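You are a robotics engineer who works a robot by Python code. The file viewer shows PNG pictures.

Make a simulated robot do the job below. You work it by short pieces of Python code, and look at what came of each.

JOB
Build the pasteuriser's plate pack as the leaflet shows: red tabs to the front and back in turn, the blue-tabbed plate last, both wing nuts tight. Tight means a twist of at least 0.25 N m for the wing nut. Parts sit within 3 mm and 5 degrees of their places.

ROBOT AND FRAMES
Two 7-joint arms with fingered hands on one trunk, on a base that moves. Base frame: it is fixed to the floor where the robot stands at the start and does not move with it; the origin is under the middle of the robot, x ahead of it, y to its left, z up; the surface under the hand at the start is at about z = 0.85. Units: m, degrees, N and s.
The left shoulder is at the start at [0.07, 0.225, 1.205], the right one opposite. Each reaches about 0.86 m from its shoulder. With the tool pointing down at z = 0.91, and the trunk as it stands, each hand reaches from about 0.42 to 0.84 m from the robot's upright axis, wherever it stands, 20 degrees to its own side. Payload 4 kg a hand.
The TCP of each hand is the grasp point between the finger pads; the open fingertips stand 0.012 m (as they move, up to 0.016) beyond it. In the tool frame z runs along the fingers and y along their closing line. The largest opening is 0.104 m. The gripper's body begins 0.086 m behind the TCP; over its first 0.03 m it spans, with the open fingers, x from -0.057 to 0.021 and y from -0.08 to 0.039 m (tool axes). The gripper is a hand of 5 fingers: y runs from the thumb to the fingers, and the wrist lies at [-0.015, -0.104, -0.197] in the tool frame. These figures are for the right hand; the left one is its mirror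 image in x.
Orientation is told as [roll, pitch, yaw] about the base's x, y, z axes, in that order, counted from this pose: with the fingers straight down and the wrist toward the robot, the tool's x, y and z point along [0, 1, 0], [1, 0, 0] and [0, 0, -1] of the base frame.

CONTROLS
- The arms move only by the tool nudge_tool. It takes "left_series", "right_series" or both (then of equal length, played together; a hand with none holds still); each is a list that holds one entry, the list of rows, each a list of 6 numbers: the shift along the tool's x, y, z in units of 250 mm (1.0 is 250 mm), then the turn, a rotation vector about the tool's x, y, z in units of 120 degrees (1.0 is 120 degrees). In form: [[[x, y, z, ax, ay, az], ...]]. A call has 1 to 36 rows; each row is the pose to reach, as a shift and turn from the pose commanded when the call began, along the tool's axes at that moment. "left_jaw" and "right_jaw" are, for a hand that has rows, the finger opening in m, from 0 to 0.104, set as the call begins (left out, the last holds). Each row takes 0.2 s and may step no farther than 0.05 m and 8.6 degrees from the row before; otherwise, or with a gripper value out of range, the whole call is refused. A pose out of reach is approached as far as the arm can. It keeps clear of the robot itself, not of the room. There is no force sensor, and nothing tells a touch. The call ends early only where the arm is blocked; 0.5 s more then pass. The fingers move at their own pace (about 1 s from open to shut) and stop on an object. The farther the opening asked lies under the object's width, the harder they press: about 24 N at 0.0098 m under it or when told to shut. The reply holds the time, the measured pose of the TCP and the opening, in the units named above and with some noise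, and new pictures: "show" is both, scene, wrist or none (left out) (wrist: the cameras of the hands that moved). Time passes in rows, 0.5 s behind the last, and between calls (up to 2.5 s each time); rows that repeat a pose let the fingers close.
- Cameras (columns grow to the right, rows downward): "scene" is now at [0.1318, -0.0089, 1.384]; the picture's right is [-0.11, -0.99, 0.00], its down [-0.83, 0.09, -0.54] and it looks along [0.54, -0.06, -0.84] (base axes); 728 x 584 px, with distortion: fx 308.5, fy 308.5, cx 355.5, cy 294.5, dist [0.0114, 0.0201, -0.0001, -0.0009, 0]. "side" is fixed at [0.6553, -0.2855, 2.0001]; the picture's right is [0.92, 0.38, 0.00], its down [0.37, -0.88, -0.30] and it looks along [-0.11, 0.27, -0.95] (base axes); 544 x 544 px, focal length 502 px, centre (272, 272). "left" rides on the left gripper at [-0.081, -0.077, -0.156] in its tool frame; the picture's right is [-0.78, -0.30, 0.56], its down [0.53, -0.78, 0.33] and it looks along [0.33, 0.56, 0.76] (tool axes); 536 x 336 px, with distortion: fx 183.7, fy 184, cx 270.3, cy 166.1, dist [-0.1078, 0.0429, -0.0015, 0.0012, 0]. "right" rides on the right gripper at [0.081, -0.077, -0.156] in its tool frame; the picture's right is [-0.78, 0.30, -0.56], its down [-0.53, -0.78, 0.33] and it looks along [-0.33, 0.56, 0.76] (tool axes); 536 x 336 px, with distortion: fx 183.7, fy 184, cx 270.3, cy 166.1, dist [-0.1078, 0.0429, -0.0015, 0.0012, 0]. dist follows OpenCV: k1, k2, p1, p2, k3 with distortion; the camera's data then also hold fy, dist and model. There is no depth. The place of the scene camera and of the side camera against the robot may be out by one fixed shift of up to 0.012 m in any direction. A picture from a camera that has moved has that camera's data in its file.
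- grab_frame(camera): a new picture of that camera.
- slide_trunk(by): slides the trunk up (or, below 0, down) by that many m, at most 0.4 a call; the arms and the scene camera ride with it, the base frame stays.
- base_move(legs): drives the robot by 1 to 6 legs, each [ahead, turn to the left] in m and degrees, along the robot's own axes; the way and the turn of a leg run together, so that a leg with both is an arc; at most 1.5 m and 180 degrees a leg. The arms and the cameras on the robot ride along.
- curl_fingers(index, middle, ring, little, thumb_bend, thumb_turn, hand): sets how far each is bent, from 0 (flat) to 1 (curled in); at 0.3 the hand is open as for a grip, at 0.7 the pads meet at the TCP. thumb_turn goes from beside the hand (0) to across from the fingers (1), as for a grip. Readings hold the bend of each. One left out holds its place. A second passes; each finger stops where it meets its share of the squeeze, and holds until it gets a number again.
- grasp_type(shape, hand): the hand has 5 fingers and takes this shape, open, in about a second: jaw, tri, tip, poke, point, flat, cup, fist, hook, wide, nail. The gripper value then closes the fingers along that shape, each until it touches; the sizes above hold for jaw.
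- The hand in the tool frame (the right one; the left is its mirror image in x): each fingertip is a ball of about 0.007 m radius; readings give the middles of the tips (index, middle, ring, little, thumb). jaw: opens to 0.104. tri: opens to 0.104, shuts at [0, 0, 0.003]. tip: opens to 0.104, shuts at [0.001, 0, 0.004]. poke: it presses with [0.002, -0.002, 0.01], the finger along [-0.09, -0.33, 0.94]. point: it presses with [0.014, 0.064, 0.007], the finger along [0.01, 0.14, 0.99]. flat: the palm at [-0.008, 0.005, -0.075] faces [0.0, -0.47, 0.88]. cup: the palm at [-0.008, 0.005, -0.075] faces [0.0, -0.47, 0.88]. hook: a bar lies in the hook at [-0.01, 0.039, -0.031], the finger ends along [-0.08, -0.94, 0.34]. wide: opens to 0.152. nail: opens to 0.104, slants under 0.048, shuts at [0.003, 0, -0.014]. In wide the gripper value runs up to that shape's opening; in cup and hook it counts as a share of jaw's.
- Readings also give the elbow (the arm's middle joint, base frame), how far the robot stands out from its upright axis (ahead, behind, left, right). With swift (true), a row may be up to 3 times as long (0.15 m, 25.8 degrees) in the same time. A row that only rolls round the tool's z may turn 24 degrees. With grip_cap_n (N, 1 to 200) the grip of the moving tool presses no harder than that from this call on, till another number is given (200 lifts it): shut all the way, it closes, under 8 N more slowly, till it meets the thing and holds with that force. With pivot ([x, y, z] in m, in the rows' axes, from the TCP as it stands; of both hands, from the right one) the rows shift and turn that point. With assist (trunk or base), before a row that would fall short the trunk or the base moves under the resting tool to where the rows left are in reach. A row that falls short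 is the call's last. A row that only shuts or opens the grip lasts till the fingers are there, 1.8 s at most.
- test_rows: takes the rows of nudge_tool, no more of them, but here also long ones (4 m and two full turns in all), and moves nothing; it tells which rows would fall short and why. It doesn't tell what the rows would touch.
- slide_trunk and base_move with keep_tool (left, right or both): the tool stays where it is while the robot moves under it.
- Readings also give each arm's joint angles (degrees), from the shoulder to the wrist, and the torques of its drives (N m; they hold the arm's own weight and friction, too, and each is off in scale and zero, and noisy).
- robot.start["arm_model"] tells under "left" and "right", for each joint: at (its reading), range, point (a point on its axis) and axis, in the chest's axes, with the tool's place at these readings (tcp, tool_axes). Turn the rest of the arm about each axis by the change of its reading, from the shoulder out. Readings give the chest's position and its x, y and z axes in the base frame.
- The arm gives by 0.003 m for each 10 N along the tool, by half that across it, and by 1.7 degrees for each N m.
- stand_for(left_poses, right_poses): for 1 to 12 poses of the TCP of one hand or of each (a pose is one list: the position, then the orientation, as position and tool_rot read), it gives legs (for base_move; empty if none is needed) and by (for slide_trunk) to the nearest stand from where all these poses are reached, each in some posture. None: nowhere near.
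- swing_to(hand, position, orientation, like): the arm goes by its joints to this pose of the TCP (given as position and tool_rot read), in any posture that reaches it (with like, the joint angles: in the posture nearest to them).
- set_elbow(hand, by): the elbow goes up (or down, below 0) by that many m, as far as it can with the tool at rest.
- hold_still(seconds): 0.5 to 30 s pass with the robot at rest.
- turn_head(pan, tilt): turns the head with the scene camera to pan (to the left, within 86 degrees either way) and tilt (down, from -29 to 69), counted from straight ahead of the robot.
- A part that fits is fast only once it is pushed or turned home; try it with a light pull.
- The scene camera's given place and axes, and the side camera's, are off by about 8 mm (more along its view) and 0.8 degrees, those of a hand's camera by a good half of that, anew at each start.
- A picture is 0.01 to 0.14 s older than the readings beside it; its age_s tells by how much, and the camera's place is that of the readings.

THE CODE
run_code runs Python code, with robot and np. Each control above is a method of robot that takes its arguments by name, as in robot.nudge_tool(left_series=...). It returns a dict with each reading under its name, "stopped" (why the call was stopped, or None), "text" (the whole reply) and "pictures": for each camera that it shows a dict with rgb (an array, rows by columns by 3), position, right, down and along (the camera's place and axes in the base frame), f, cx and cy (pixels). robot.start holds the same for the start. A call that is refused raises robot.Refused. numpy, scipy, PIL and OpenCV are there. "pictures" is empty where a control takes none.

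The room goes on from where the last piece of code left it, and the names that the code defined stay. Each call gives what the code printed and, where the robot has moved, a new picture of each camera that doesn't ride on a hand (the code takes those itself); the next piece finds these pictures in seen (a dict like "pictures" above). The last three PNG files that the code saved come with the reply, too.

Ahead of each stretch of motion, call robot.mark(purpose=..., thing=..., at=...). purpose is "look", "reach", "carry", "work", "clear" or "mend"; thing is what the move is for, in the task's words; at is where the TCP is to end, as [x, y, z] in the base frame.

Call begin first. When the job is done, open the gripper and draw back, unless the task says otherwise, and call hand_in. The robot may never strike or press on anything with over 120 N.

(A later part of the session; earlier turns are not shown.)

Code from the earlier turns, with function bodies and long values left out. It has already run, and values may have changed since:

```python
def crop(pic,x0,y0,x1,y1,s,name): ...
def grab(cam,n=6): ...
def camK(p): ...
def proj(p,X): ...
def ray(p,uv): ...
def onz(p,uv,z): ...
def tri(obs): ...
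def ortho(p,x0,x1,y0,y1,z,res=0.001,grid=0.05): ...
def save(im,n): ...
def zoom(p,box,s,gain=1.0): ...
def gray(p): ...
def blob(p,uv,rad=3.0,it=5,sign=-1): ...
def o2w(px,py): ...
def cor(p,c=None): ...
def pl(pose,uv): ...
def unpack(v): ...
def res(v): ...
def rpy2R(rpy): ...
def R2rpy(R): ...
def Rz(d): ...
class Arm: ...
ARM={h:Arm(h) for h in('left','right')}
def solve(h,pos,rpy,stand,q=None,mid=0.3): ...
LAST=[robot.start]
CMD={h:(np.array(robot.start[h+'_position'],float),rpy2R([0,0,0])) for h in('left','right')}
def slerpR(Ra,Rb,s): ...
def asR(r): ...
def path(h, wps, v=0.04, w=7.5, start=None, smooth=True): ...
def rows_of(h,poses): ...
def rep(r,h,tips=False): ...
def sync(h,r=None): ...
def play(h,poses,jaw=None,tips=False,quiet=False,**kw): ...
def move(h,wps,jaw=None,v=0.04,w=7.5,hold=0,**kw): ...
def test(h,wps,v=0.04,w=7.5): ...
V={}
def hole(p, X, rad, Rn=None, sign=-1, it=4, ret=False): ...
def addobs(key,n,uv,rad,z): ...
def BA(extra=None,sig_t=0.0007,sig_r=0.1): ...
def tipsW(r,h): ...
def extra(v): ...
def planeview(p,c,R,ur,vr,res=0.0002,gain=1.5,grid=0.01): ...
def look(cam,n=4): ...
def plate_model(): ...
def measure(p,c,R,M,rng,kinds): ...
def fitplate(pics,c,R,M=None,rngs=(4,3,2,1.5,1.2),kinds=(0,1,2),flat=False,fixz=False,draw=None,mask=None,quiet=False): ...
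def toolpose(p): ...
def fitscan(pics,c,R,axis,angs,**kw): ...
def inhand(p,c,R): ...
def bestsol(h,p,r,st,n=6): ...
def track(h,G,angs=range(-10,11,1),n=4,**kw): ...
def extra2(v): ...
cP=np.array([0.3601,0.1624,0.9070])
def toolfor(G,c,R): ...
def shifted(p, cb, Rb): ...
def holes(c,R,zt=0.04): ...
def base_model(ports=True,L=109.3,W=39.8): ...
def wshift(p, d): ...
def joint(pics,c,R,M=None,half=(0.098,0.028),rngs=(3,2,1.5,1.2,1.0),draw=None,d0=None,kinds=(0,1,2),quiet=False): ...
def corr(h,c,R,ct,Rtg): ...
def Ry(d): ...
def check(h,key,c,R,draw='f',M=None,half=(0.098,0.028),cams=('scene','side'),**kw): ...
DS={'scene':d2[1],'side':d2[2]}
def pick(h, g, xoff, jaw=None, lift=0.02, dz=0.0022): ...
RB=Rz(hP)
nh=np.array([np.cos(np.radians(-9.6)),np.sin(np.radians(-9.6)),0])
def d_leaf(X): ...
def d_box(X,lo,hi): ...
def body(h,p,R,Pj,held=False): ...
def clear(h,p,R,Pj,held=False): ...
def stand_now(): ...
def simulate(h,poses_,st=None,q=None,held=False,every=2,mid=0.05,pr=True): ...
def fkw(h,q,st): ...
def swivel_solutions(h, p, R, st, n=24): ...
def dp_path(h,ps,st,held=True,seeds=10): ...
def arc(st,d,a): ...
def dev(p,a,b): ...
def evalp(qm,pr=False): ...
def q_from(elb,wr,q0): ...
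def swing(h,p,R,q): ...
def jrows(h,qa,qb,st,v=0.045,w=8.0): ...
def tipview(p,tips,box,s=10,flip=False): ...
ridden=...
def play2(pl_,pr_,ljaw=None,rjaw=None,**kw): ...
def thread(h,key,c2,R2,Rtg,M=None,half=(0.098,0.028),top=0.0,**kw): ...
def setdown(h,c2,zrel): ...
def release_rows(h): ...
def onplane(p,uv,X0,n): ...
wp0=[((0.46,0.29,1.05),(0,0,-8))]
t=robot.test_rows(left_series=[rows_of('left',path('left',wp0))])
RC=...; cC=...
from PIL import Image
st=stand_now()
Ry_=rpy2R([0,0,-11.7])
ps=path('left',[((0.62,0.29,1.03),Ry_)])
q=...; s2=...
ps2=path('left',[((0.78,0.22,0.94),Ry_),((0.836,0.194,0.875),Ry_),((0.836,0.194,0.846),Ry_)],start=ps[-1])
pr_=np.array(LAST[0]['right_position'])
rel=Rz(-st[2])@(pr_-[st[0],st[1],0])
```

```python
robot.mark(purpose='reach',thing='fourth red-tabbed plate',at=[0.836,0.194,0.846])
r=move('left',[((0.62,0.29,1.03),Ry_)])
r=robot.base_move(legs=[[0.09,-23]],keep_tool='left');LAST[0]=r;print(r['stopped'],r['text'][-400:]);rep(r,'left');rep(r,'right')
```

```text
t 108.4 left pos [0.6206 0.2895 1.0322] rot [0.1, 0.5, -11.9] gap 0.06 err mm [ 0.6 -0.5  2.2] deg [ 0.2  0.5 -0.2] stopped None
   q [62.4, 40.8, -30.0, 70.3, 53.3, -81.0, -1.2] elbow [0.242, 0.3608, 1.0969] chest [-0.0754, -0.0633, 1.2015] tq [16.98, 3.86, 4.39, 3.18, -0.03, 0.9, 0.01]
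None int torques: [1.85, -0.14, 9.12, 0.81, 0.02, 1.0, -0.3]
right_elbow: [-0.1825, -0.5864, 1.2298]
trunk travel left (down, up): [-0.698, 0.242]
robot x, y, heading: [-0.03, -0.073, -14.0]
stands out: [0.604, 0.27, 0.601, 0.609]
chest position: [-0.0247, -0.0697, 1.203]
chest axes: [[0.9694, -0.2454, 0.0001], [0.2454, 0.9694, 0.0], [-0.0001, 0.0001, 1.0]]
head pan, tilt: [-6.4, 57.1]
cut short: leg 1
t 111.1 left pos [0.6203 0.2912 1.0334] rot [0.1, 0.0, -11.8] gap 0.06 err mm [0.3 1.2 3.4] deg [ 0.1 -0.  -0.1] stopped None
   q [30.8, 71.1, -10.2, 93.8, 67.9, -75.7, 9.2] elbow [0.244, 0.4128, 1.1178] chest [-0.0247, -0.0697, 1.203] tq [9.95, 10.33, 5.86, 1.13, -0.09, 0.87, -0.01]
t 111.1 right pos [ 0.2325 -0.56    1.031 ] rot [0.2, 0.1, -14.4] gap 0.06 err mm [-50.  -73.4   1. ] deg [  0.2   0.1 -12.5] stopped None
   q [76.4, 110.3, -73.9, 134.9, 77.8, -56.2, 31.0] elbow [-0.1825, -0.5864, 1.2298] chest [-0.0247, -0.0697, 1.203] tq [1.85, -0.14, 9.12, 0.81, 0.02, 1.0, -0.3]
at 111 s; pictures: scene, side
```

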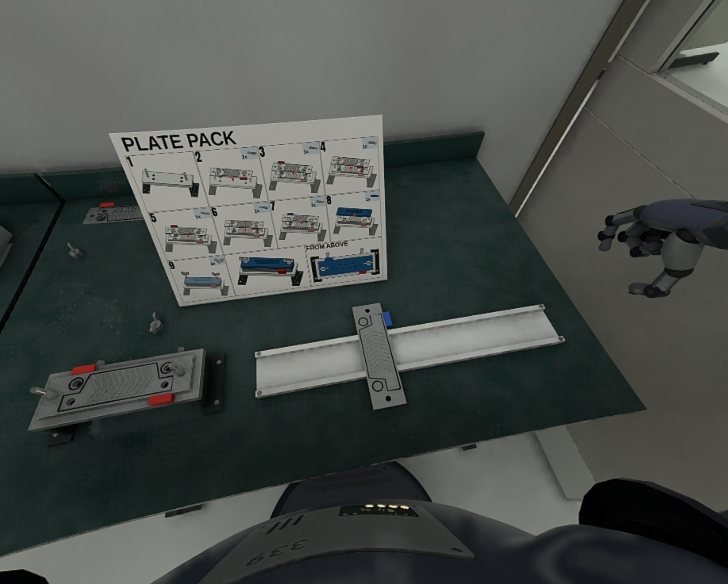

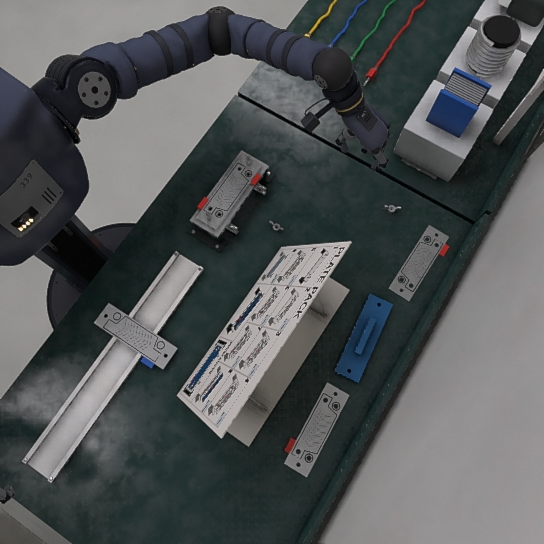

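```python
ridden('right')
st=stand_now();print(st)
ps2=path('left',[((0.78,0.22,0.94),Ry_),((0.836,0.194,0.875),Ry_),((0.836,0.194,0.8425),Ry_)])
q2,w=simulate('left',ps2,st)
test('left',[((0.78,0.22,0.94),Ry_),((0.836,0.194,0.875),Ry_),((0.836,0.194,0.8425),Ry_)])
print(ARM['left'].lim*180/np.pi)
```

```text
(-0.0247, -0.0697, np.float64(-14.205781782250376), 1.203)
0 [0.652 0.276 1.012] [  0.   0. -12.] err 0.000 marg 41(j6) elb [0.27 0.4  1.11] {'leaf': (156, 'hand17'), 'wall': (215, 'hand1'), 'cooler': (146, 'hand8')}
2 [0.716 0.248 0.976] [  0.   0. -12.] err 0.000 marg 45(j6) elb [0.32 0.35 1.1 ] {'leaf': (92, 'hand17'), 'wall': (147, 'hand1'), 'cooler': (149, 'hand10')}
4 [0.78 0.22 0.94] [  0.   0. -12.] err 0.000 marg 46(j4) elb [0.37 0.28 1.1 ] {'leaf': (59, 'hand17'), 'wall': (80, 'hand1'), 'cooler': (157, 'hand8')}
6 [0.817 0.203 0.897] [  0.   0. -12.] err 0.000 marg 16(j4) elb [0.41 0.21 1.13] {'leaf': (75, 'hand17'), 'wall': (25, 'hand1'), 'cooler': (163, 'hand13')}
8 [0.836 0.194 0.842] [  0.   0. -12.] err 0.031 marg 17(j4) elb [0.4  0.21 1.11] {'leaf': (87, 'fore0.3'), 'wall': (5, 'hand1'), 'cooler': (163, 'hand15')}
left hand would fall short: row 8, 9 (row 8: the arm is stretched; short by 0.025 m and 0.0 degrees; no clear posture reaches the last pose from here; it does with the base 0.1 m ahead and 0.0 to the left; with assist the robot looks for a place from which the rows are in reach)
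left fingertips at the last pose, as now bent (base frame): [[0.871, 0.187, 0.85], [0.834, 0.203, 0.893], [0.833, 0.22, 0.9], [0.835, 0.231, 0.908], [0.798, 0.203, 0.851]]
[[ -66.  170.]
 [ -23.  147.]
 [-147.  147.]
 [   2.  144.]
 [-164.  164.]
 [-115.  115.]
 [-172.  172.]]
at 111 s; pictures: scene, side
```

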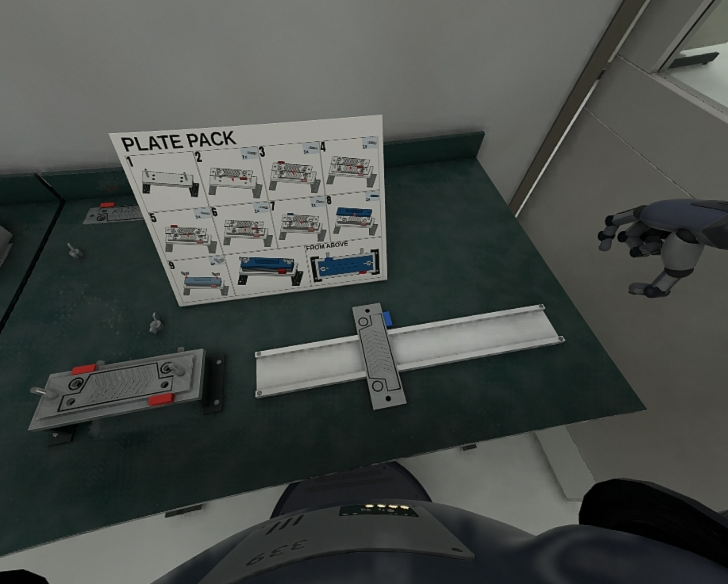

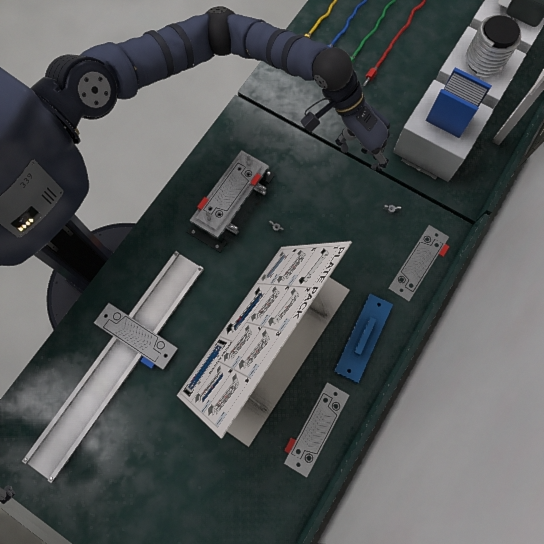

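```python
p0,Ra=CMD['left'];qn=np.radians(LAST[0]['left_joint angles'])
for d,a in [(0.04,0),(0.05,0),(0.04,-4),(0.04,-6),(0.04,-8),(0.035,-8),(0.04,-10)]:
    s2=arc(st,d,a)
    rel=Rz(-st[2])@(p0-[st[0],st[1],0]);p1=Rz(s2[2])@rel+[s2[0],s2[1],0];R1=Rz(a)@Ra
    q,e,Pj,m=solve('left',p1,R1,s2,qn,mid=0.0);o=clear('left',p1,R1,Pj)
    ps2=path('left',[((0.78,0.22,0.94),Ry_),((0.836,0.194,0.875),Ry_),((0.836,0.194,0.8425),Ry_)],start=(p1,R1))
    q2,w=simulate('left',ps2,s2,q,pr=False);q3,e,Pj,m=solve('left',*ps2[-1],s2,q2,mid=0.0)
    print(d,a,np.round(s2,3),'n %.3f'%(np.array([s2[0],s2[1],0])@nh),p1.round(3),o['leaf'],'end err %.3f'%e,'j4',np.degrees(q3[3]).round(),clear('left',*ps2[-1],Pj)['leaf'])
```

```text
0.04 0 [ 1.4000e-02 -8.0000e-02 -1.4206e+01  1.2030e+00] n 0.027 [0.659 0.28  1.03 ] (162, 'hand17') end err 0.000 j4 28.0 (95, 'fore0.4')
0.05 0 [  0.024  -0.082 -14.206   1.203] n 0.037 [0.668 0.278 1.03 ] (155, 'hand17') end err 0.000 j4 35.0 (100, 'fore0.4')
0.04 -4 [ 1.4000e-02 -8.1000e-02 -1.8206e+01  1.2030e+00] n 0.027 [0.682 0.233 1.03 ] (123, 'hand17') end err 0.000 j4 37.0 (100, 'fore0.4')
0.04 -6 [ 1.3000e-02 -8.2000e-02 -2.0206e+01  1.2030e+00] n 0.027 [0.692 0.209 1.03 ] (105, 'hand17') end err 0.000 j4 40.0 (102, 'fore0.4')
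0.04 -8 [ 1.3000e-02 -8.2000e-02 -2.2206e+01  1.2030e+00] n 0.027 [0.702 0.184 1.03 ] (88, 'hand17') end err 0.000 j4 43.0 (103, 'fore0.4')
0.035 -8 [ 9.0000e-03 -8.1000e-02 -2.2206e+01  1.2030e+00] n 0.022 [0.697 0.186 1.03 ] (92, 'hand17') end err 0.000 j4 40.0 (101, 'fore0.4')
0.04 -10 [ 1.3000e-02 -8.3000e-02 -2.4206e+01  1.2030e+00] n 0.027 [0.71  0.159 1.03 ] (74, 'hand17') end err 0.000 j4 45.0 (104, 'fore0.4')
at 111 s; pictures: none, as the robot has not moved
```

```python
r=robot.base_move(legs=[[0.04,-4]]);LAST[0]=r;print(r['stopped'],r['text'][-260:]);ridden('left');ridden('right');print(CMD['left'][0],R2rpy(CMD['left'][1]))
if 'cut short' not in r['text'] and not r['stopped']:
    r=move('left',[((0.78,0.21,0.94),Ry_),((0.820,0.197,0.895),Ry_)],tips=True)
    V['c1']=look('left');V['c1s']=look('side')
    c,R=fitplate([V['c1']],cC,RC,flat=True,draw='c')
    print(inhand(V['c1'],c,R)[0]*1000)
    c_,R_=fitplate([V['c1']],cC,RC,flat=True,fixz=True)
    c_,R_=fitplate([V['c1s']],cC,RC,flat=True,fixz=True)
    save(zoom(V['c1'],(100,20,436,300),3,1.5),'z.png')
```

```text
None .698, 0.242]
robot x, y, heading: [0.0087, -0.0815, -18.0]
stands out: [0.603, 0.27, 0.602, 0.609]
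chest position: [0.0107, -0.0807, 1.2037]
chest axes: [[0.9498, -0.3128, 0.0013], [0.3128, 0.9498, -0.0002], [-0.0012, 0.0006, 1.0]]
head pan, tilt: [-6.4, 57.1]
[0.67934514 0.23348255 1.03      ] [  0.           0.         -15.98014488]
t 114.3 left pos [0.8203 0.1979 0.8975] rot [0.4, -0.1, -11.7] gap 0.06 err mm [0.3 0.9 2.5] deg [ 0.4 -0.2  0. ] stopped None
   q [52.2, 43.4, -25.4, 51.1, 49.2, -60.8, -5.1] elbow [0.4133, 0.2578, 1.0657] chest [0.0113, -0.0802, 1.2034] tq [16.19, 6.38, 3.61, 3.92, -0.03, 0.9, -0.02]
   bend [0.5, 0.93, 0.95, 0.96, 0.38, 1.0] tips [[0.0002, 0.0369, -0.0052], [0.0079, -0.0028, -0.0481], [0.0254, -0.0066, -0.0558], [0.0355, -0.0073, -0.063], [0.0, -0.0374, -0.006]]
fit n [226] med px 0.11 c [0.8376 0.1936 0.8493] heading 78.26 u-slope -0.00 v-slope -0.00
[-0.5787633  18.51928079 47.26927055]
fit n [226] med px 0.11 c [0.8376 0.1936 0.8492] heading 78.27 u-slope -0.00 v-slope -0.00
fit n [191] med px 0.10 c [0.8391 0.1943 0.8492] heading 78.28 u-slope 0.00 v-slope -0.00
at 114 s; pictures: scene, side, c0.png, z.png
```

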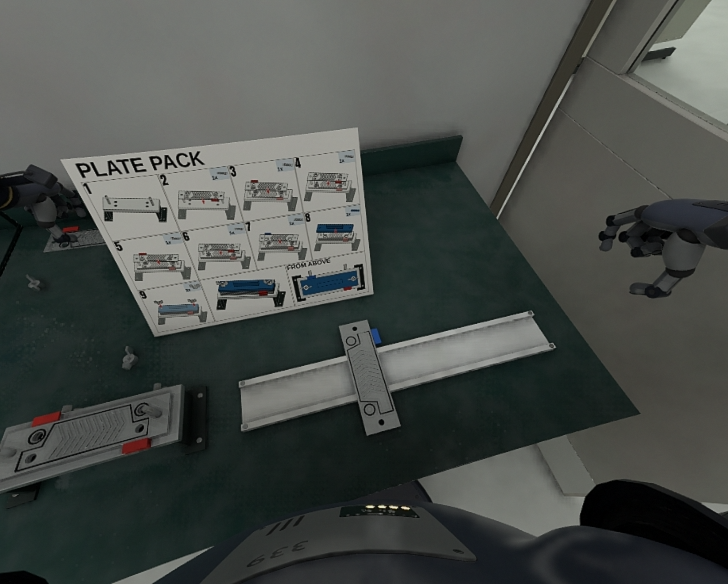

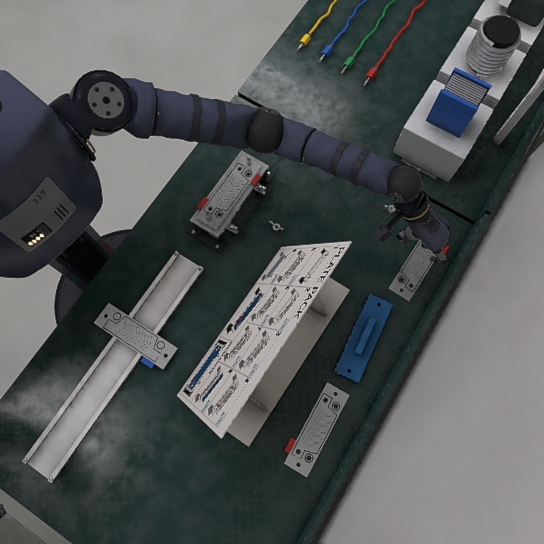

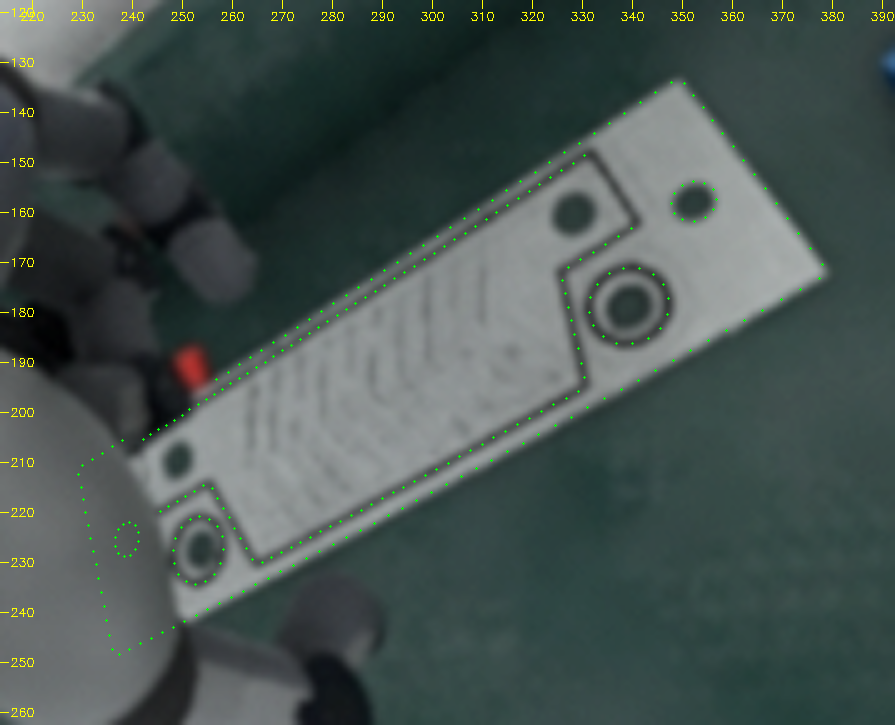

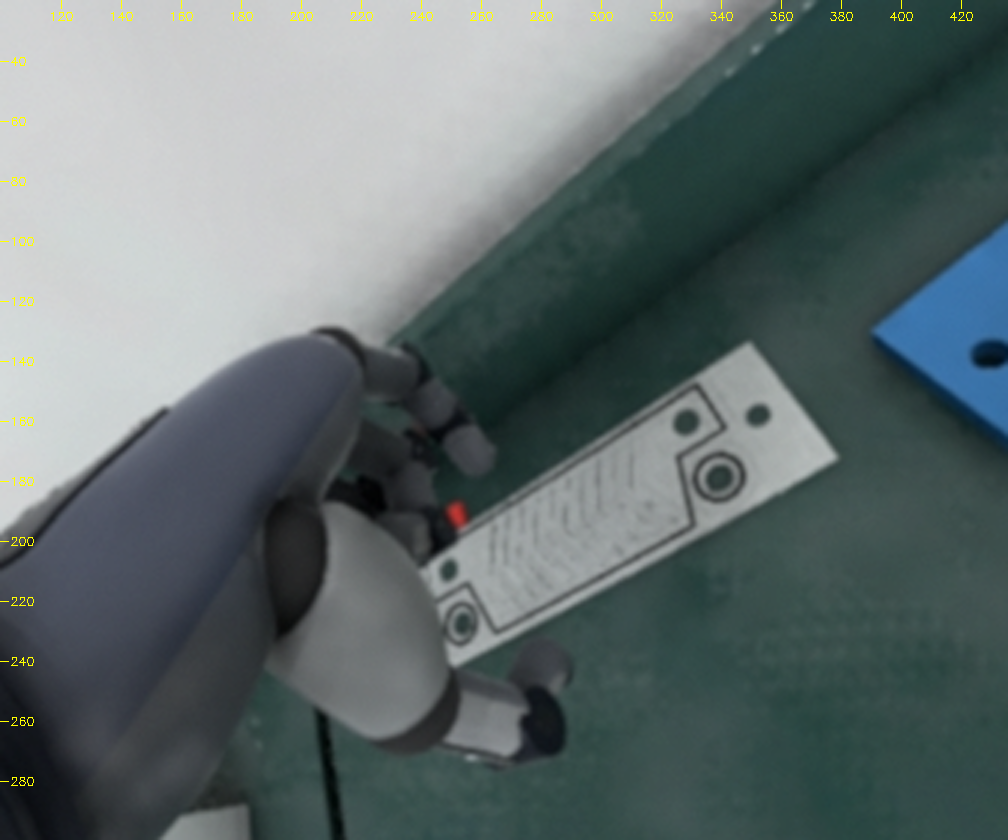

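```python
g=inhand(V['c1'],c,R)[0]
p0,Rt=CMD['left'];p1=p0+Rt@np.array([g[0]-0.003,g[1]-0.0025,0]);p1[2]=0.846;print(p1)
r=move('left',[(p1+[0,0,0.02],None,0.02),(p1+[0,0,0.008],None,0.012),(p1,None,0.004)],tips=True)
r=move('left',[(p1-[0,0,0.0035],None,0.002)],jaw=0.0,hold=3,tips=True,grip_cap_n=200)
if 0.046<r['left_finger_gap']<0.056:
    robot.mark(purpose='carry',thing='fourth red-tabbed plate',at=[0.36,0.162,0.92])
    b=-Rt[:,1]
    r=move('left',[(p1+[0,0,0.012]+b*0.003,None,0.006),(p1+[0,0,0.045]+b*0.02,None,0.013)],tips=True)
    GC=(np.array([0.003,0.0,-0.002]),Rt.T@RC)
    pc,c,R,GC=track('left',GC,draw='c')
```

```text
[0.83496072 0.19024709 0.846     ]
t 115.8 left pos [0.8369 0.1911 0.8532] rot [0.5, -0.3, -11.6] gap 0.0599 err mm [1.9 0.9 7.2] deg [ 0.4 -0.4  0.1] stopped None
   q [55.2, 37.6, -25.9, 37.1, 49.0, -53.0, -12.0] elbow [0.431, 0.2244, 1.0637] chest [0.0116, -0.0806, 1.2028] tq [13.09, 3.95, 0.85, 2.52, 0.06, 0.34, -0.02]
   bend [0.5, 0.93, 0.95, 0.96, 0.38, 1.0] tips [[0.0002, 0.0369, -0.0052], [0.0079, -0.0028, -0.0481], [0.0254, -0.0066, -0.0558], [0.0355, -0.0073, -0.063], [0.0, -0.0374, -0.006]]
t 117.3 left pos [0.8363 0.1916 0.8467] rot [0.4, -0.1, -11.5] gap 0.0492 err mm [1.3 1.4 4.2] deg [ 0.4 -0.2  0.2] stopped None
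   q [54.9, 37.3, -25.8, 36.6, 49.0, -52.4, -12.2] elbow [0.4266, 0.2229, 1.0639] chest [0.012, -0.0803, 1.2022] tq [15.71, 5.39, 1.82, 3.86, 0.05, 0.62, -0.05]
   bend [0.58, 0.97, 0.98, 0.99, 0.39, 1.0] tips [[-0.0011, 0.0318, -0.0134], [0.0081, -0.0035, -0.0529], [0.0238, -0.0056, -0.0608], [0.0357, -0.007, -0.0662], [-0.0008, -0.0316, -0.0132]]
t 119.0 left pos [0.8163 0.196  0.8925] rot [0.5, -0.2, -11.6] gap 0.0515 err mm [0.9 1.7 1.5] deg [ 0.4 -0.3  0.1] stopped None
   q [50.6, 43.5, -24.5, 52.8, 48.5, -60.8, -4.2] elbow [0.4113, 0.2574, 1.0598] chest [0.0123, -0.0799, 1.2022] tq [16.91, 5.87, 3.5, 3.7, 0.14, 0.78, -0.09]
   bend [0.59, 1.0, 1.0, 1.0, 0.39, 1.0] tips [[-0.0011, 0.0318, -0.0134], [0.0078, -0.002, -0.0584], [0.0257, -0.0052, -0.0638], [0.0372, -0.0057, -0.0703], [-0.0022, -0.0314, -0.0122]]
fit n [172] med px 0.11 c [0.817  0.1983 0.8947] heading 79.24 u-slope 1.66 v-slope -1.96
in hand [ 2.9  0.5 -3.7] u axis [ 1.    -0.014 -0.02 ] n [-0.021 -0.03  -0.999]
at 119 s; pictures: scene, side, c0.png
```

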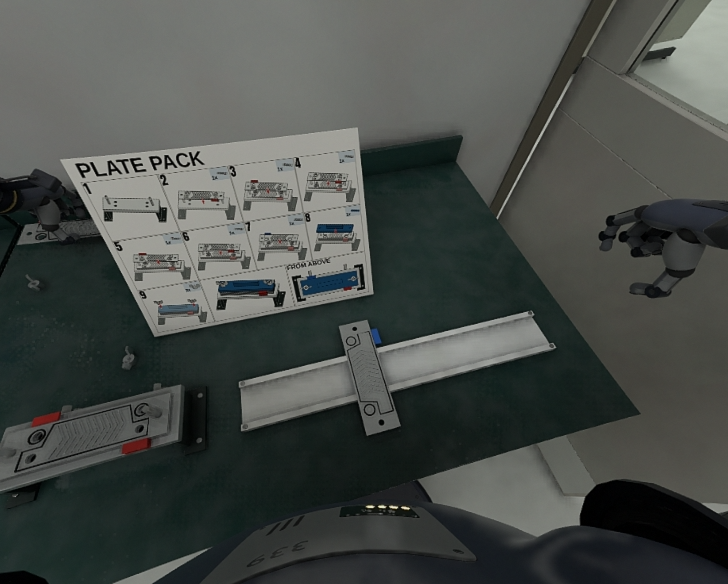

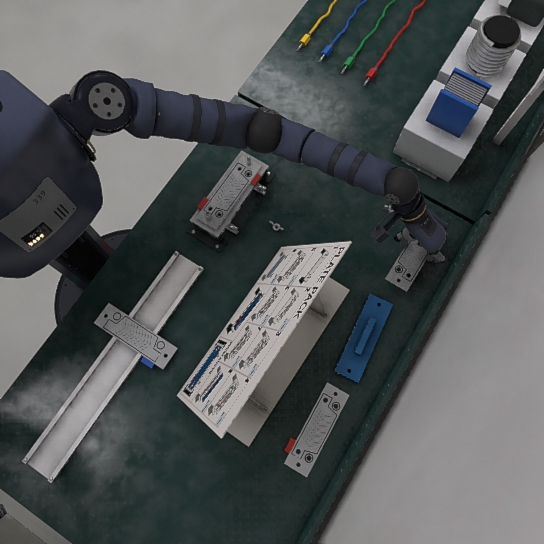

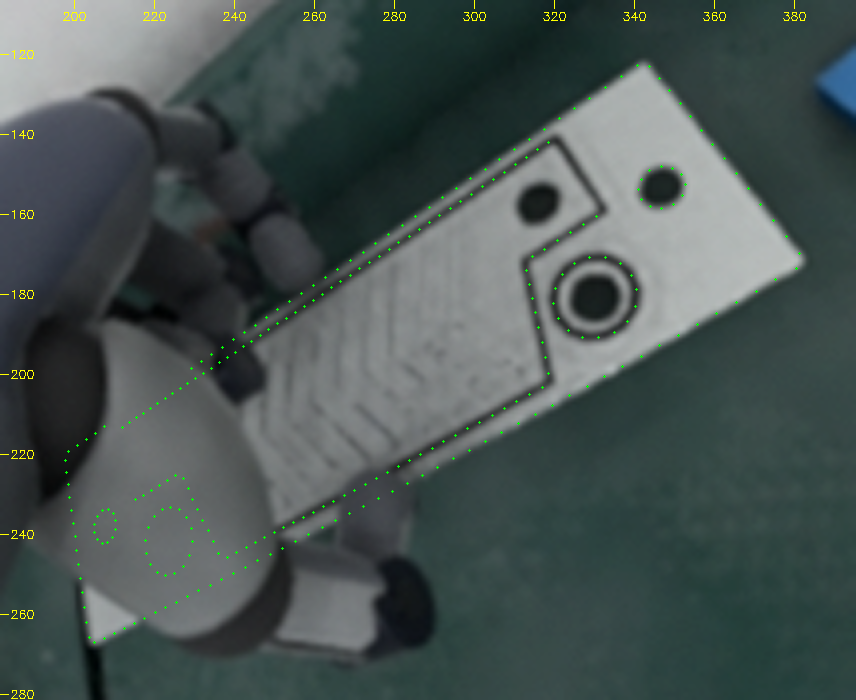

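```python
st=stand_now();print(st,CMD['right'][0],R2rpy(CMD['right'][1]))
pH,RH=toolfor(GC,cP+[0,0,0.052],RB);print('hover',pH,R2rpy(RH))
RL=rpy2R([0,0,R2rpy(RH)[2]])
psl=path('left',[((0.75,0.235,0.95),None,0.03),((0.58,0.245,0.99),RH,0.04)])
q,w=simulate('left',psl,st,held=True)
for a in np.linspace(0,43,5):
    s2=arc(st,0,a);q,e,Pj,m=solve('left',*psl[-1],s2,q,mid=0.05);print(a,'err %.3f'%e,np.degrees(q).round(),clear('left',*psl[-1],Pj,True)['leaf'])
ps3=path('left',[((0.42,0.18,0.99),RH),(pH+[0,0,0.012],RH,0.03),(pH,RH,0.012)],start=psl[-1]);simulate('left',ps3,s2,q,held=True)
psr=path('right',[((0.12,-0.745,1.03),[0,0,-30])])
qr,w=simulate('right',psr,st)
for a in (20,43):
    s3=arc(st,0,a);p1=Rz(a)@(psr[-1][0]-[st[0],st[1],0])+[st[0],st[1],0];R1=Rz(a)@psr[-1][1]
    q_,e,Pj,m=solve('right',p1,R1,s3,qr,mid=0);print(p1.round(3),clear('right',p1,R1,Pj))
```

```text
(0.0123, -0.0799, np.float64(-18.23383553807598), 1.2022) [ 0.2339376  -0.58714439  1.03      ] [  0.           0.         -18.36668075]
hover [0.35899982 0.15956106 0.95532982] [ -1.18424678   1.70374257 -10.48345628]
0 [0.799 0.204 0.906] [  0.   0. -12.] err 0.000 marg 51(j6) elb [0.39 0.28 1.06] {'leaf': (61, 'hand17'), 'wall': (58, 'hand1'), 'cooler': (117, 'held')}
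2 [0.766 0.225 0.935] [  0.   0. -12.] err 0.000 marg 49(j6) elb [0.37 0.32 1.07] {'leaf': (60, 'hand17'), 'wall': (94, 'hand1'), 'cooler': (102, 'held')}
4 [0.716 0.237 0.958] [ -0.   0. -11.] err 0.000 marg 49(j6) elb [0.33 0.37 1.1 ] {'leaf': (78, 'hand17'), 'wall': (145, 'hand1'), 'cooler': (99, 'held')}
6 [0.648 0.241 0.974] [ -1.   1. -11.] err 0.000 marg 42(j4) elb [0.27 0.42 1.19] {'leaf': (60, 'held'), 'wall': (213, 'hand1'), 'cooler': (108, 'held')}
8 [0.58  0.245 0.99 ] [ -1.   2. -10.] err 0.000 marg 29(j4) elb [0.23 0.41 1.31] {'leaf': (52, 'held'), 'wall': (280, 'hand1'), 'cooler': (121, 'held')}
0.0 err 0.000 [ 20. 110. -37. 115.  82. -36.  34.] (52, 'held')
10.75 err 0.000 [ 30.  70. -21. 109.  65. -73.  23.] (52, 'held')
21.5 err 0.000 [ 50.  52. -37. 101.  59. -79.  19.] (52, 'held')
32.25 err 0.000 [ 61.  37. -48.  91.  57. -77.  16.] (52, 'held')
43.0 err 0.000 [ 69.  22. -57.  78.  59. -74.  12.] (52, 'held')
0 [0.548 0.232 0.99 ] [ -1.   2. -10.] err 0.000 marg 41(j6) elb [0.18 0.39 1.1 ] {'leaf': (47, 'held'), 'wall': (309, 'hand1'), 'cooler': (148, 'held')}
2 [0.484 0.206 0.99 ] [ -1.   2. -10.] err 0.000 marg 38(j4) elb [0.15 0.42 1.11] {'leaf': (81, 'held'), 'wall': (368, 'hand1'), 'cooler': (208, 'held')}
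4 [0.42 0.18 0.99] [ -1.   2. -10.] err 0.000 marg 23(j4) elb [0.12 0.44 1.13] {'leaf': (131, 'held'), 'wall': (427, 'hand1'), 'cooler': (273, 'held')}
6 [0.379 0.166 0.975] [ -1.   2. -10.] err 0.000 marg 14(j4) elb [0.11 0.45 1.13] {'leaf': (152, 'hand1'), 'wall': (465, 'hand1'), 'cooler': (313, 'held')}
8 [0.359 0.16  0.955] [ -1.   2. -10.] err 0.000 marg 10(j4) elb [0.1  0.45 1.13] {'leaf': (156, 'hand1'), 'wall': (484, 'hand1'), 'cooler': (333, 'held')}
0 [ 0.211 -0.619  1.03 ] [  0.   0. -21.] err 0.000 marg 12(j4) elb [-0.2  -0.57  1.24] {'leaf': (394, 'hand1'), 'wall': (502, 'hand1'), 'cooler': (1086, 'hand17')}
2 [ 0.166 -0.682  1.03 ] [  0.   0. -25.] err 0.000 marg 21(j4) elb [-0.23 -0.54  1.25] {'leaf': (472, 'hand17'), 'wall': (537, 'hand1'), 'cooler': (1115, 'upper')}
4 [ 0.12  -0.745  1.03 ] [  0.   0. -30.] err 0.000 marg 23(j2) elb [-0.24 -0.53  1.24] {'leaf': (532, 'hand17'), 'wall': (573, 'hand1'), 'cooler': (1114, 'upper')}
[ 0.341 -0.668  1.03 ] {'leaf': (360, 'hand17'), 'wall': (364, 'hand1'), 'cooler': (1053, 'upper')}
[ 0.545 -0.493  1.03 ] {'leaf': (126, 'hand6'), 'wall': (197, 'hand1'), 'cooler': (906, 'hand17')}
at 119 s; pictures: none, as the robot has not moved
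```

```python
robot.mark(purpose='carry',thing='fourth red-tabbed plate',at=[float(x) for x in pH])
psl=path('left',[((0.75,0.24,0.955),None,0.027),((0.66,0.26,0.985),RH,0.033)])
psr=path('right',[((0.12,-0.745,1.03),[0,0,-30])],v=0.03)
print(len(psl),len(psr))
r=play2(psl,psr)
if r is not None:
    r=robot.base_move(legs=[[0,43]],keep_tool='left');LAST[0]=r;print(r['stopped'],r['text'][-260:]);ridden('right');rep(r,'left',True);rep(r,'right')
    pc,c,R,GC=track('left',GC)
```

```text
7 7
t 121.1 left pos [0.6632 0.2593 0.987 ] rot [-0.8, 1.8, -10.2] gap 0.0515 err mm [ 3.2 -0.7  2. ] deg [0.4 0.  0.3] stopped None
   q [11.7, 77.4, -2.7, 96.2, 70.0, -66.1, 16.0] elbow [0.2815, 0.4072, 1.1384] chest [0.013, -0.0803, 1.2029] tq [9.33, 12.77, 6.89, 0.27, -0.21, 0.74, -0.08]
t 121.1 right pos [ 0.1207 -0.7459  1.0313] rot [0.1, 0.1, -30.1] gap 0.06 err mm [ 0.7 -0.9  1.3] deg [ 0.1  0.  -0.1] stopped None
   q [78.7, 123.8, -80.7, 111.9, 95.7, -50.5, 0.3] elbow [-0.2359, -0.5336, 1.2377] chest [0.013, -0.0803, 1.2029] tq [-1.47, 0.2, 10.96, 1.87, 0.02, 1.23, -0.16]
   bend [0.5, 0.93, 0.95, 0.96, 0.38, 1.0] tips [[-0.0003, 0.0369, -0.0052], [-0.0085, -0.0034, -0.0467], [-0.0253, -0.0071, -0.0547], [-0.0371, -0.0081, -0.0616], [-0.0003, -0.0386, -0.0059]]
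None 0.699, 0.241]
robot x, y, heading: [0.0148, -0.0808, 24.9]
stands out: [0.792, 0.27, 0.312, 0.664]
chest position: [0.0119, -0.0799, 1.2017]
chest axes: [[0.9067, 0.4217, -0.0001], [-0.4217, 0.9067, 0.0002], [0.0002, -0.0001, 1.0]]
head pan, tilt: [-6.4, 57.1]
t 127.8 left pos [0.6602 0.2619 0.9865] rot [-0.7, 1.9, -10.3] gap 0.0521 err mm [0.2 1.9 1.5] deg [0.5 0.1 0.2] stopped None
   q [71.5, 3.8, -41.6, 46.6, 47.9, -71.8, -7.8] elbow [0.2653, 0.2939, 1.1175] chest [0.0119, -0.0799, 1.2017] tq [21.87, -1.6, 2.58, 4.24, 0.07, 0.9, -0.03]
   bend [0.58, 1.0, 1.0, 1.0, 0.4, 1.0] tips [[-0.0019, 0.0332, -0.0121], [0.0083, -0.0022, -0.0582], [0.0256, -0.0047, -0.0654], [0.0373, -0.0052, -0.071], [-0.0014, -0.0309, -0.0133]]
t 127.8 right pos [ 0.5467 -0.4912  1.0302] rot [-0.1, 0.3, 13.2] gap 0.06 err mm [0.5 0.3 0.2] deg [-0.2  0.3 -0. ] stopped None
   q [77.7, 123.7, -80.2, 111.8, 95.9, -50.3, 0.3] elbow [0.1432, -0.584, 1.2416] chest [0.0119, -0.0799, 1.2017] tq [-0.69, 1.37, 10.21, 1.03, 0.08, 1.26, -0.28]
fit n [164] med px 0.10 c [0.6612 0.2645 0.989 ] heading 78.43 u-slope -0.47 v-slope 1.61
in hand [ 2.8  1.9 -2.8] u axis [ 1.     0.026 -0.006] n [-0.006 -0.001 -1.   ]
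at 128 s; pictures: scene, side
```

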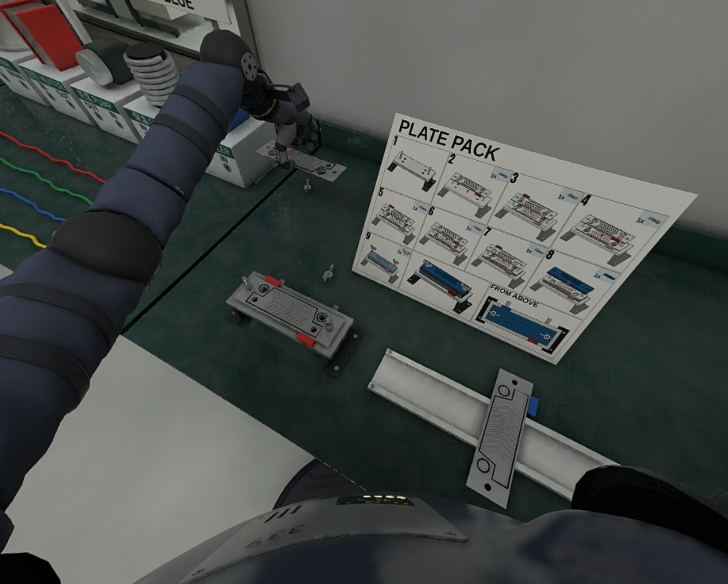

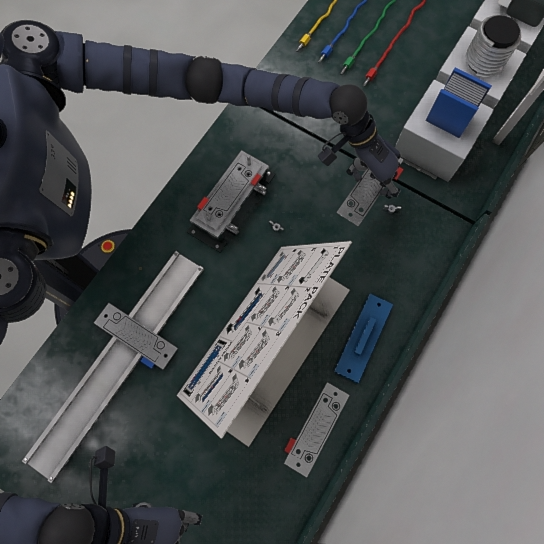

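```python
DS['scene']=np.zeros(6)
pH,RH=toolfor(GC,cP+[0,0,0.052],RB);print('hover',pH,R2rpy(RH))
wps=[((0.44,0.19,0.985),RH,0.038),(pH+[0.008,0.003,0.012],RH,0.028),(pH,RH,0.012)]
t=robot.test_rows(left_series=[rows_of('left',path('left',wps))]);print(t['text'][:200])
if 'every row is in reach' in t['text']:
    r=move('left',wps,tips=True)
    pc,c,R,GC=track('left',GC)
    c2,R2=check('left','c3',c,R)
```

```text
hover [0.35784152 0.1599076  0.95622369] [-0.34459272  0.08329102 -8.18772916]
every row is in reach
left fingertips at the last pose, as now bent (base frame): [[0.391, 0.154, 0.97], [0.358, 0.169, 1.017], [0.358, 0.186, 1.023], [0.359, 0.198, 1.029], [0.328, 0.164, 0.971]]
t 130.6 left pos [0.3576 0.1599 0.9583] rot [0.2, 0.0, -8.0] gap 0.052 err mm [-0.2 -0.   2.1] deg [ 0.5 -0.2  0.2] stopped None
   q [35.8, 30.5, -42.4, 134.9, 37.1, -97.2, 32.3] elbow [0.081, 0.3714, 0.9754] chest [0.0116, -0.0798, 1.2018] tq [11.61, 0.88, 3.72, 2.15, -0.39, 0.68, -0.03]
   bend [0.58, 1.0, 1.0, 1.0, 0.4, 1.0] tips [[-0.002, 0.0314, -0.012], [0.0083, -0.0022, -0.0582], [0.0256, -0.0047, -0.0654], [0.0373, -0.0052, -0.071], [-0.0022, -0.0308, -0.0132]]
fit n [136] med px 0.10 c [0.3599 0.1628 0.9588] heading 82.23 u-slope 0.20 v-slope -0.12
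in hand [ 2.1  1.8 -2.6] u axis [ 1.    -0.003  0.001] n [ 0.001 -0.001 -1.   ]
joint c [0.361  0.1622 0.9587] heading 82.15 u-slope 0.22 v-slope -0.08
  left hole (along+left, across+front, above tip): [-0.1  1.8 12. ]  right hole: [-0.  -3.7 11.3]
   left (59, 0.09, 133, 0.1) [ 1.1 -0.7 -0.6] [ 0.01 -0.06 -0.08]
   scene (98, 0.1, 132, 0.1) [-2.5 -1.1 -1.2] [-0.19  0.06 -0.05]
   side (83, 0.11, 167, 0.1) [ 0.2  0.9 -0.3] [-0.    0.01  0.01]
joint c [0.3604 0.1621 0.9592] heading 82.24 u-slope 0.37 v-slope 0.46
  left hole (along+left, across+front, above tip): [-0.3  2.5 12.7]  right hole: [-0.2 -3.2 11.6]
at 131 s; pictures: scene, side, f0.png, f1.png, f2.png
```

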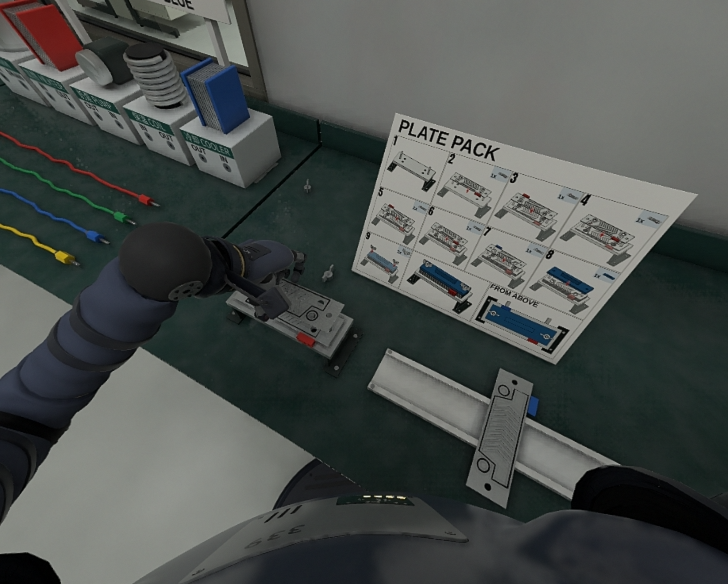

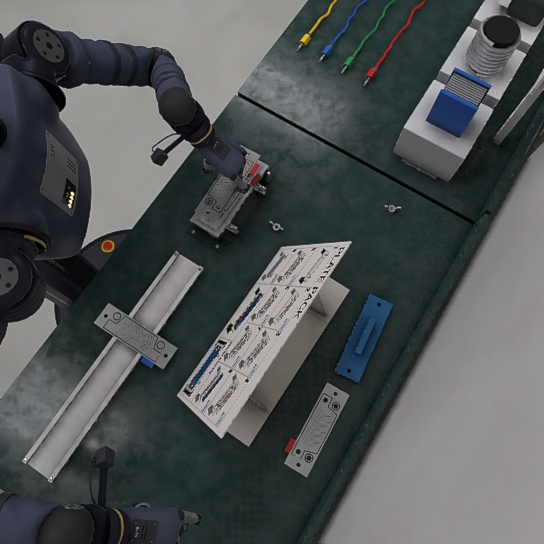

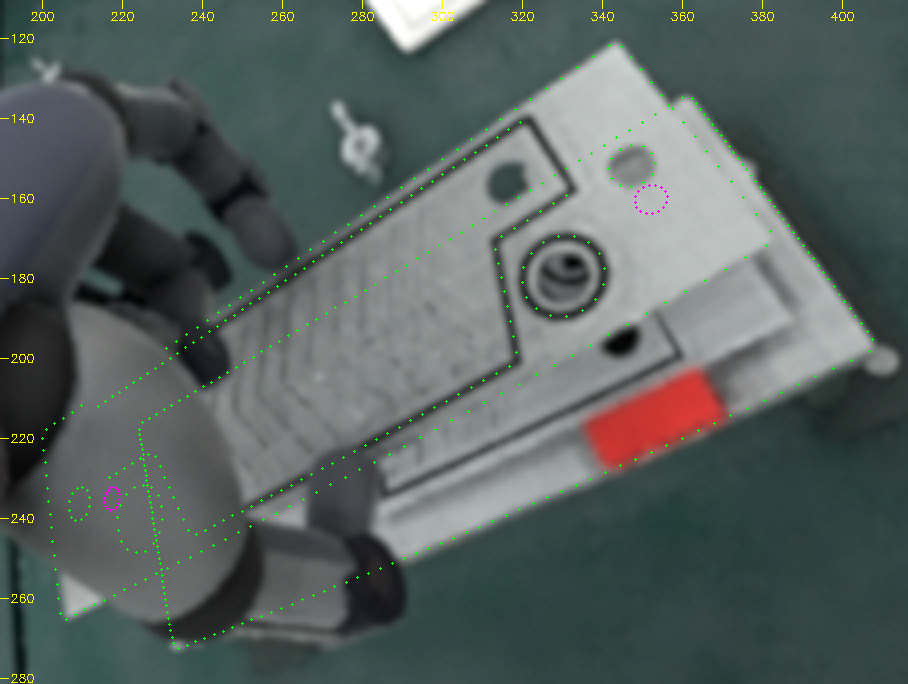

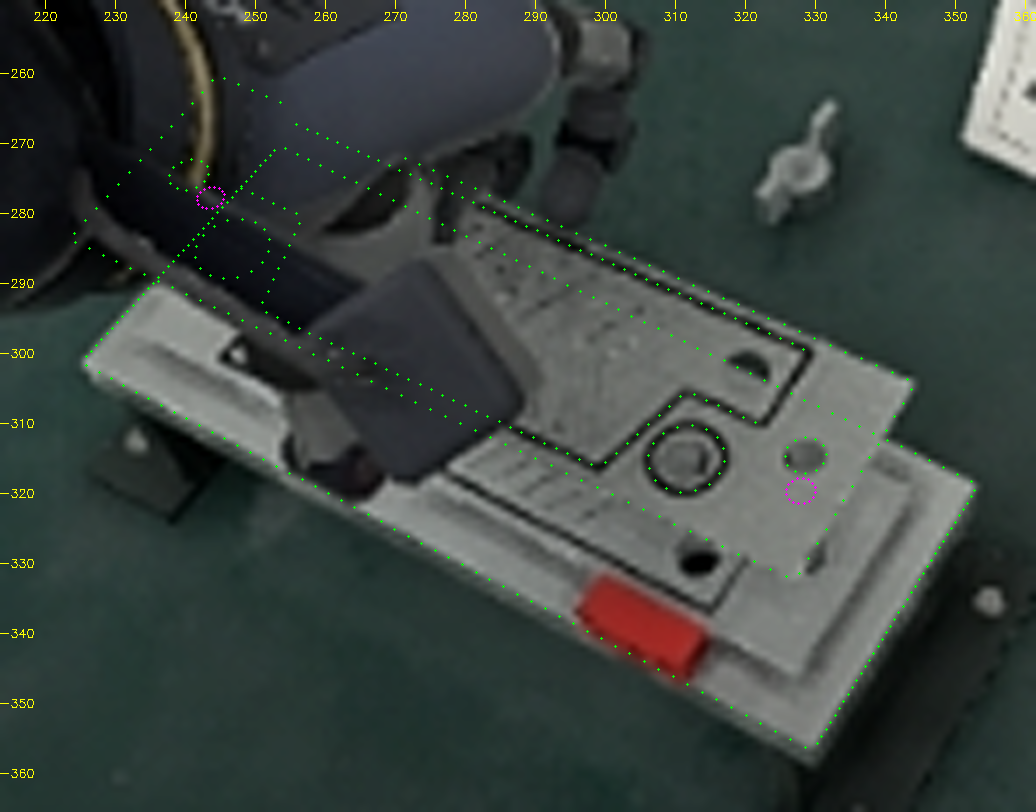

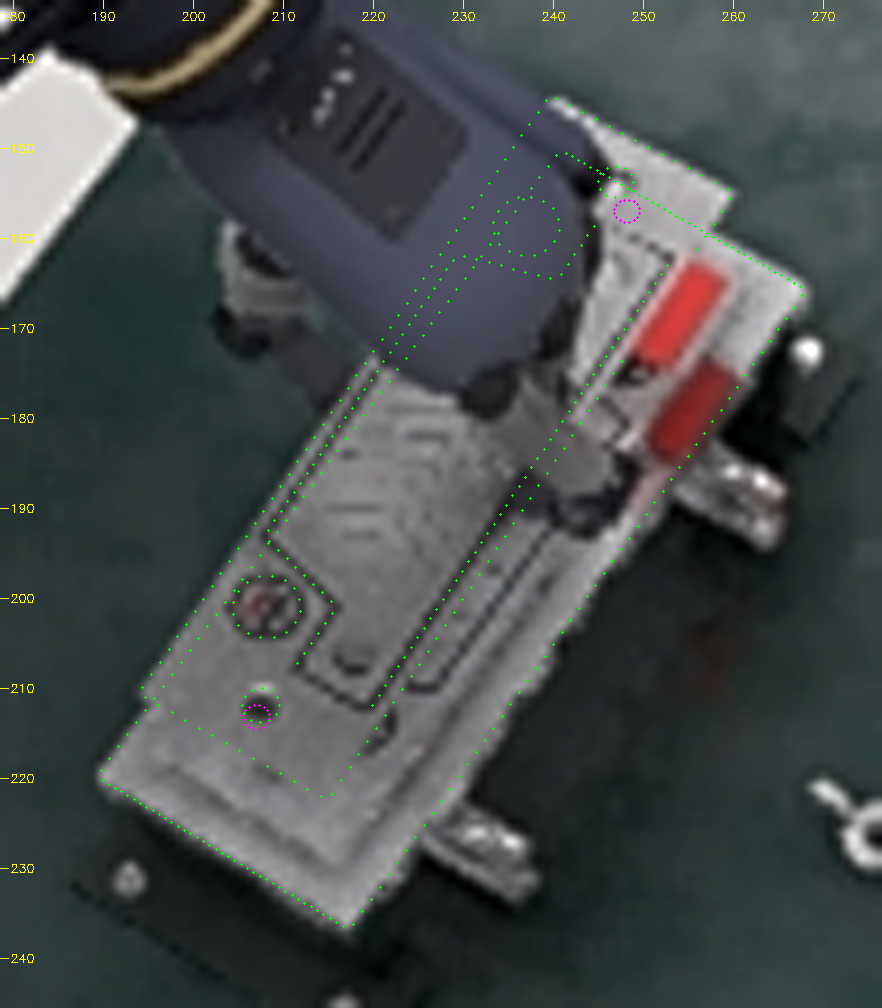

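```python
c2,R2,ok=thread('left','c4',c2,R2,RB);print(ok)
if ok:
    r=setdown('left',c2,0.9205)
    c3,R3=check('left','c5',cP+[0,0,0.0135],RB)
```

```text
t 132.1 left pos [0.3581 0.1604 0.9393] rot [-0.2, -0.2, -9.7] gap 0.052 err mm [0.6 0.1 2.3] deg [0.5 0.1 0.4] stopped None
   q [32.9, 32.1, -42.9, 133.8, 36.3, -92.4, 29.7] elbow [0.0638, 0.3722, 0.9711] chest [0.0117, -0.0798, 1.2017] tq [10.77, 1.25, 3.59, 2.73, -0.44, 0.9, -0.04]
   bend [0.58, 1.0, 1.0, 1.0, 0.4, 1.0] tips [[-0.002, 0.0314, -0.012], [0.0083, -0.0022, -0.0582], [0.0256, -0.0047, -0.0654], [0.0373, -0.0052, -0.071], [-0.0022, -0.0308, -0.0132]]
joint c [0.3615 0.1625 0.9387] heading 80.17 u-slope -2.35 v-slope -0.53
  left hole (along+left, across+front, above tip): [  0.2  -1.5 -11.8]  right hole: [ 0.4 -1.1 -4.8]
   left (73, 0.08, 139, 0.1) [ 0.8  0.8 -0.8] [-0.01 -0.03 -0.11]
   scene (84, 0.1, 136, 0.1) [-3.  -1.2 -0.5] [-0.01  0.01 -0.05]
   side (72, 0.11, 182, 0.1) [ 0.3  1.  -0.2] [-0.  0.  0.]
joint c [0.3608 0.1625 0.9401] heading 80.37 u-slope -1.92 v-slope 0.18
  left hole (along+left, across+front, above tip): [ 0.2 -0.5 -9.8]  right hole: [ 0.2 -0.8 -4.1]
True
t 133.1 left pos [0.3589 0.1603 0.9187] rot [-0.3, -0.2, -9.7] gap 0.052 err mm [1.4 0.  1.3] deg [0.4 0.1 0.4] stopped None
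   q [30.3, 32.9, -44.1, 132.8, 33.9, -89.1, 28.9] elbow [0.0524, 0.3729, 0.9675] chest [0.0118, -0.0798, 1.2018] tq [10.36, 1.82, 3.84, 3.1, -0.48, 0.95, -0.01]
joint c [0.3614 0.1622 0.9189] heading 80.18 u-slope -0.58 v-slope -0.53
  left hole (along+left, across+front, above tip): [ -0.   -1.5 -28.9]  right hole: [ -0.   -1.1 -27.2]
   left (77, 0.1, 131, 0.1) [ 0.3 -0.1 -1.1] [-0.01 -0.01 -0.07]
   scene (88, 0.1, 136, 0.1) [-2.3 -0.9 -2. ] [-0.03 -0.03 -0.07]
   side (123, 0.24, 165, 0.1) [ 0.3  0.9 -0.9] [-0.02  0.    0.01]
joint c [0.3609 0.1622 0.9199] heading 80.32 u-slope -0.15 v-slope 0.21
  left hole (along+left, across+front, above tip): [ -0.1  -0.8 -27.3]  right hole: [ -0.1  -0.9 -26.9]
at 133 s; pictures: scene, side, f0.png, f1.png, f2.png
```

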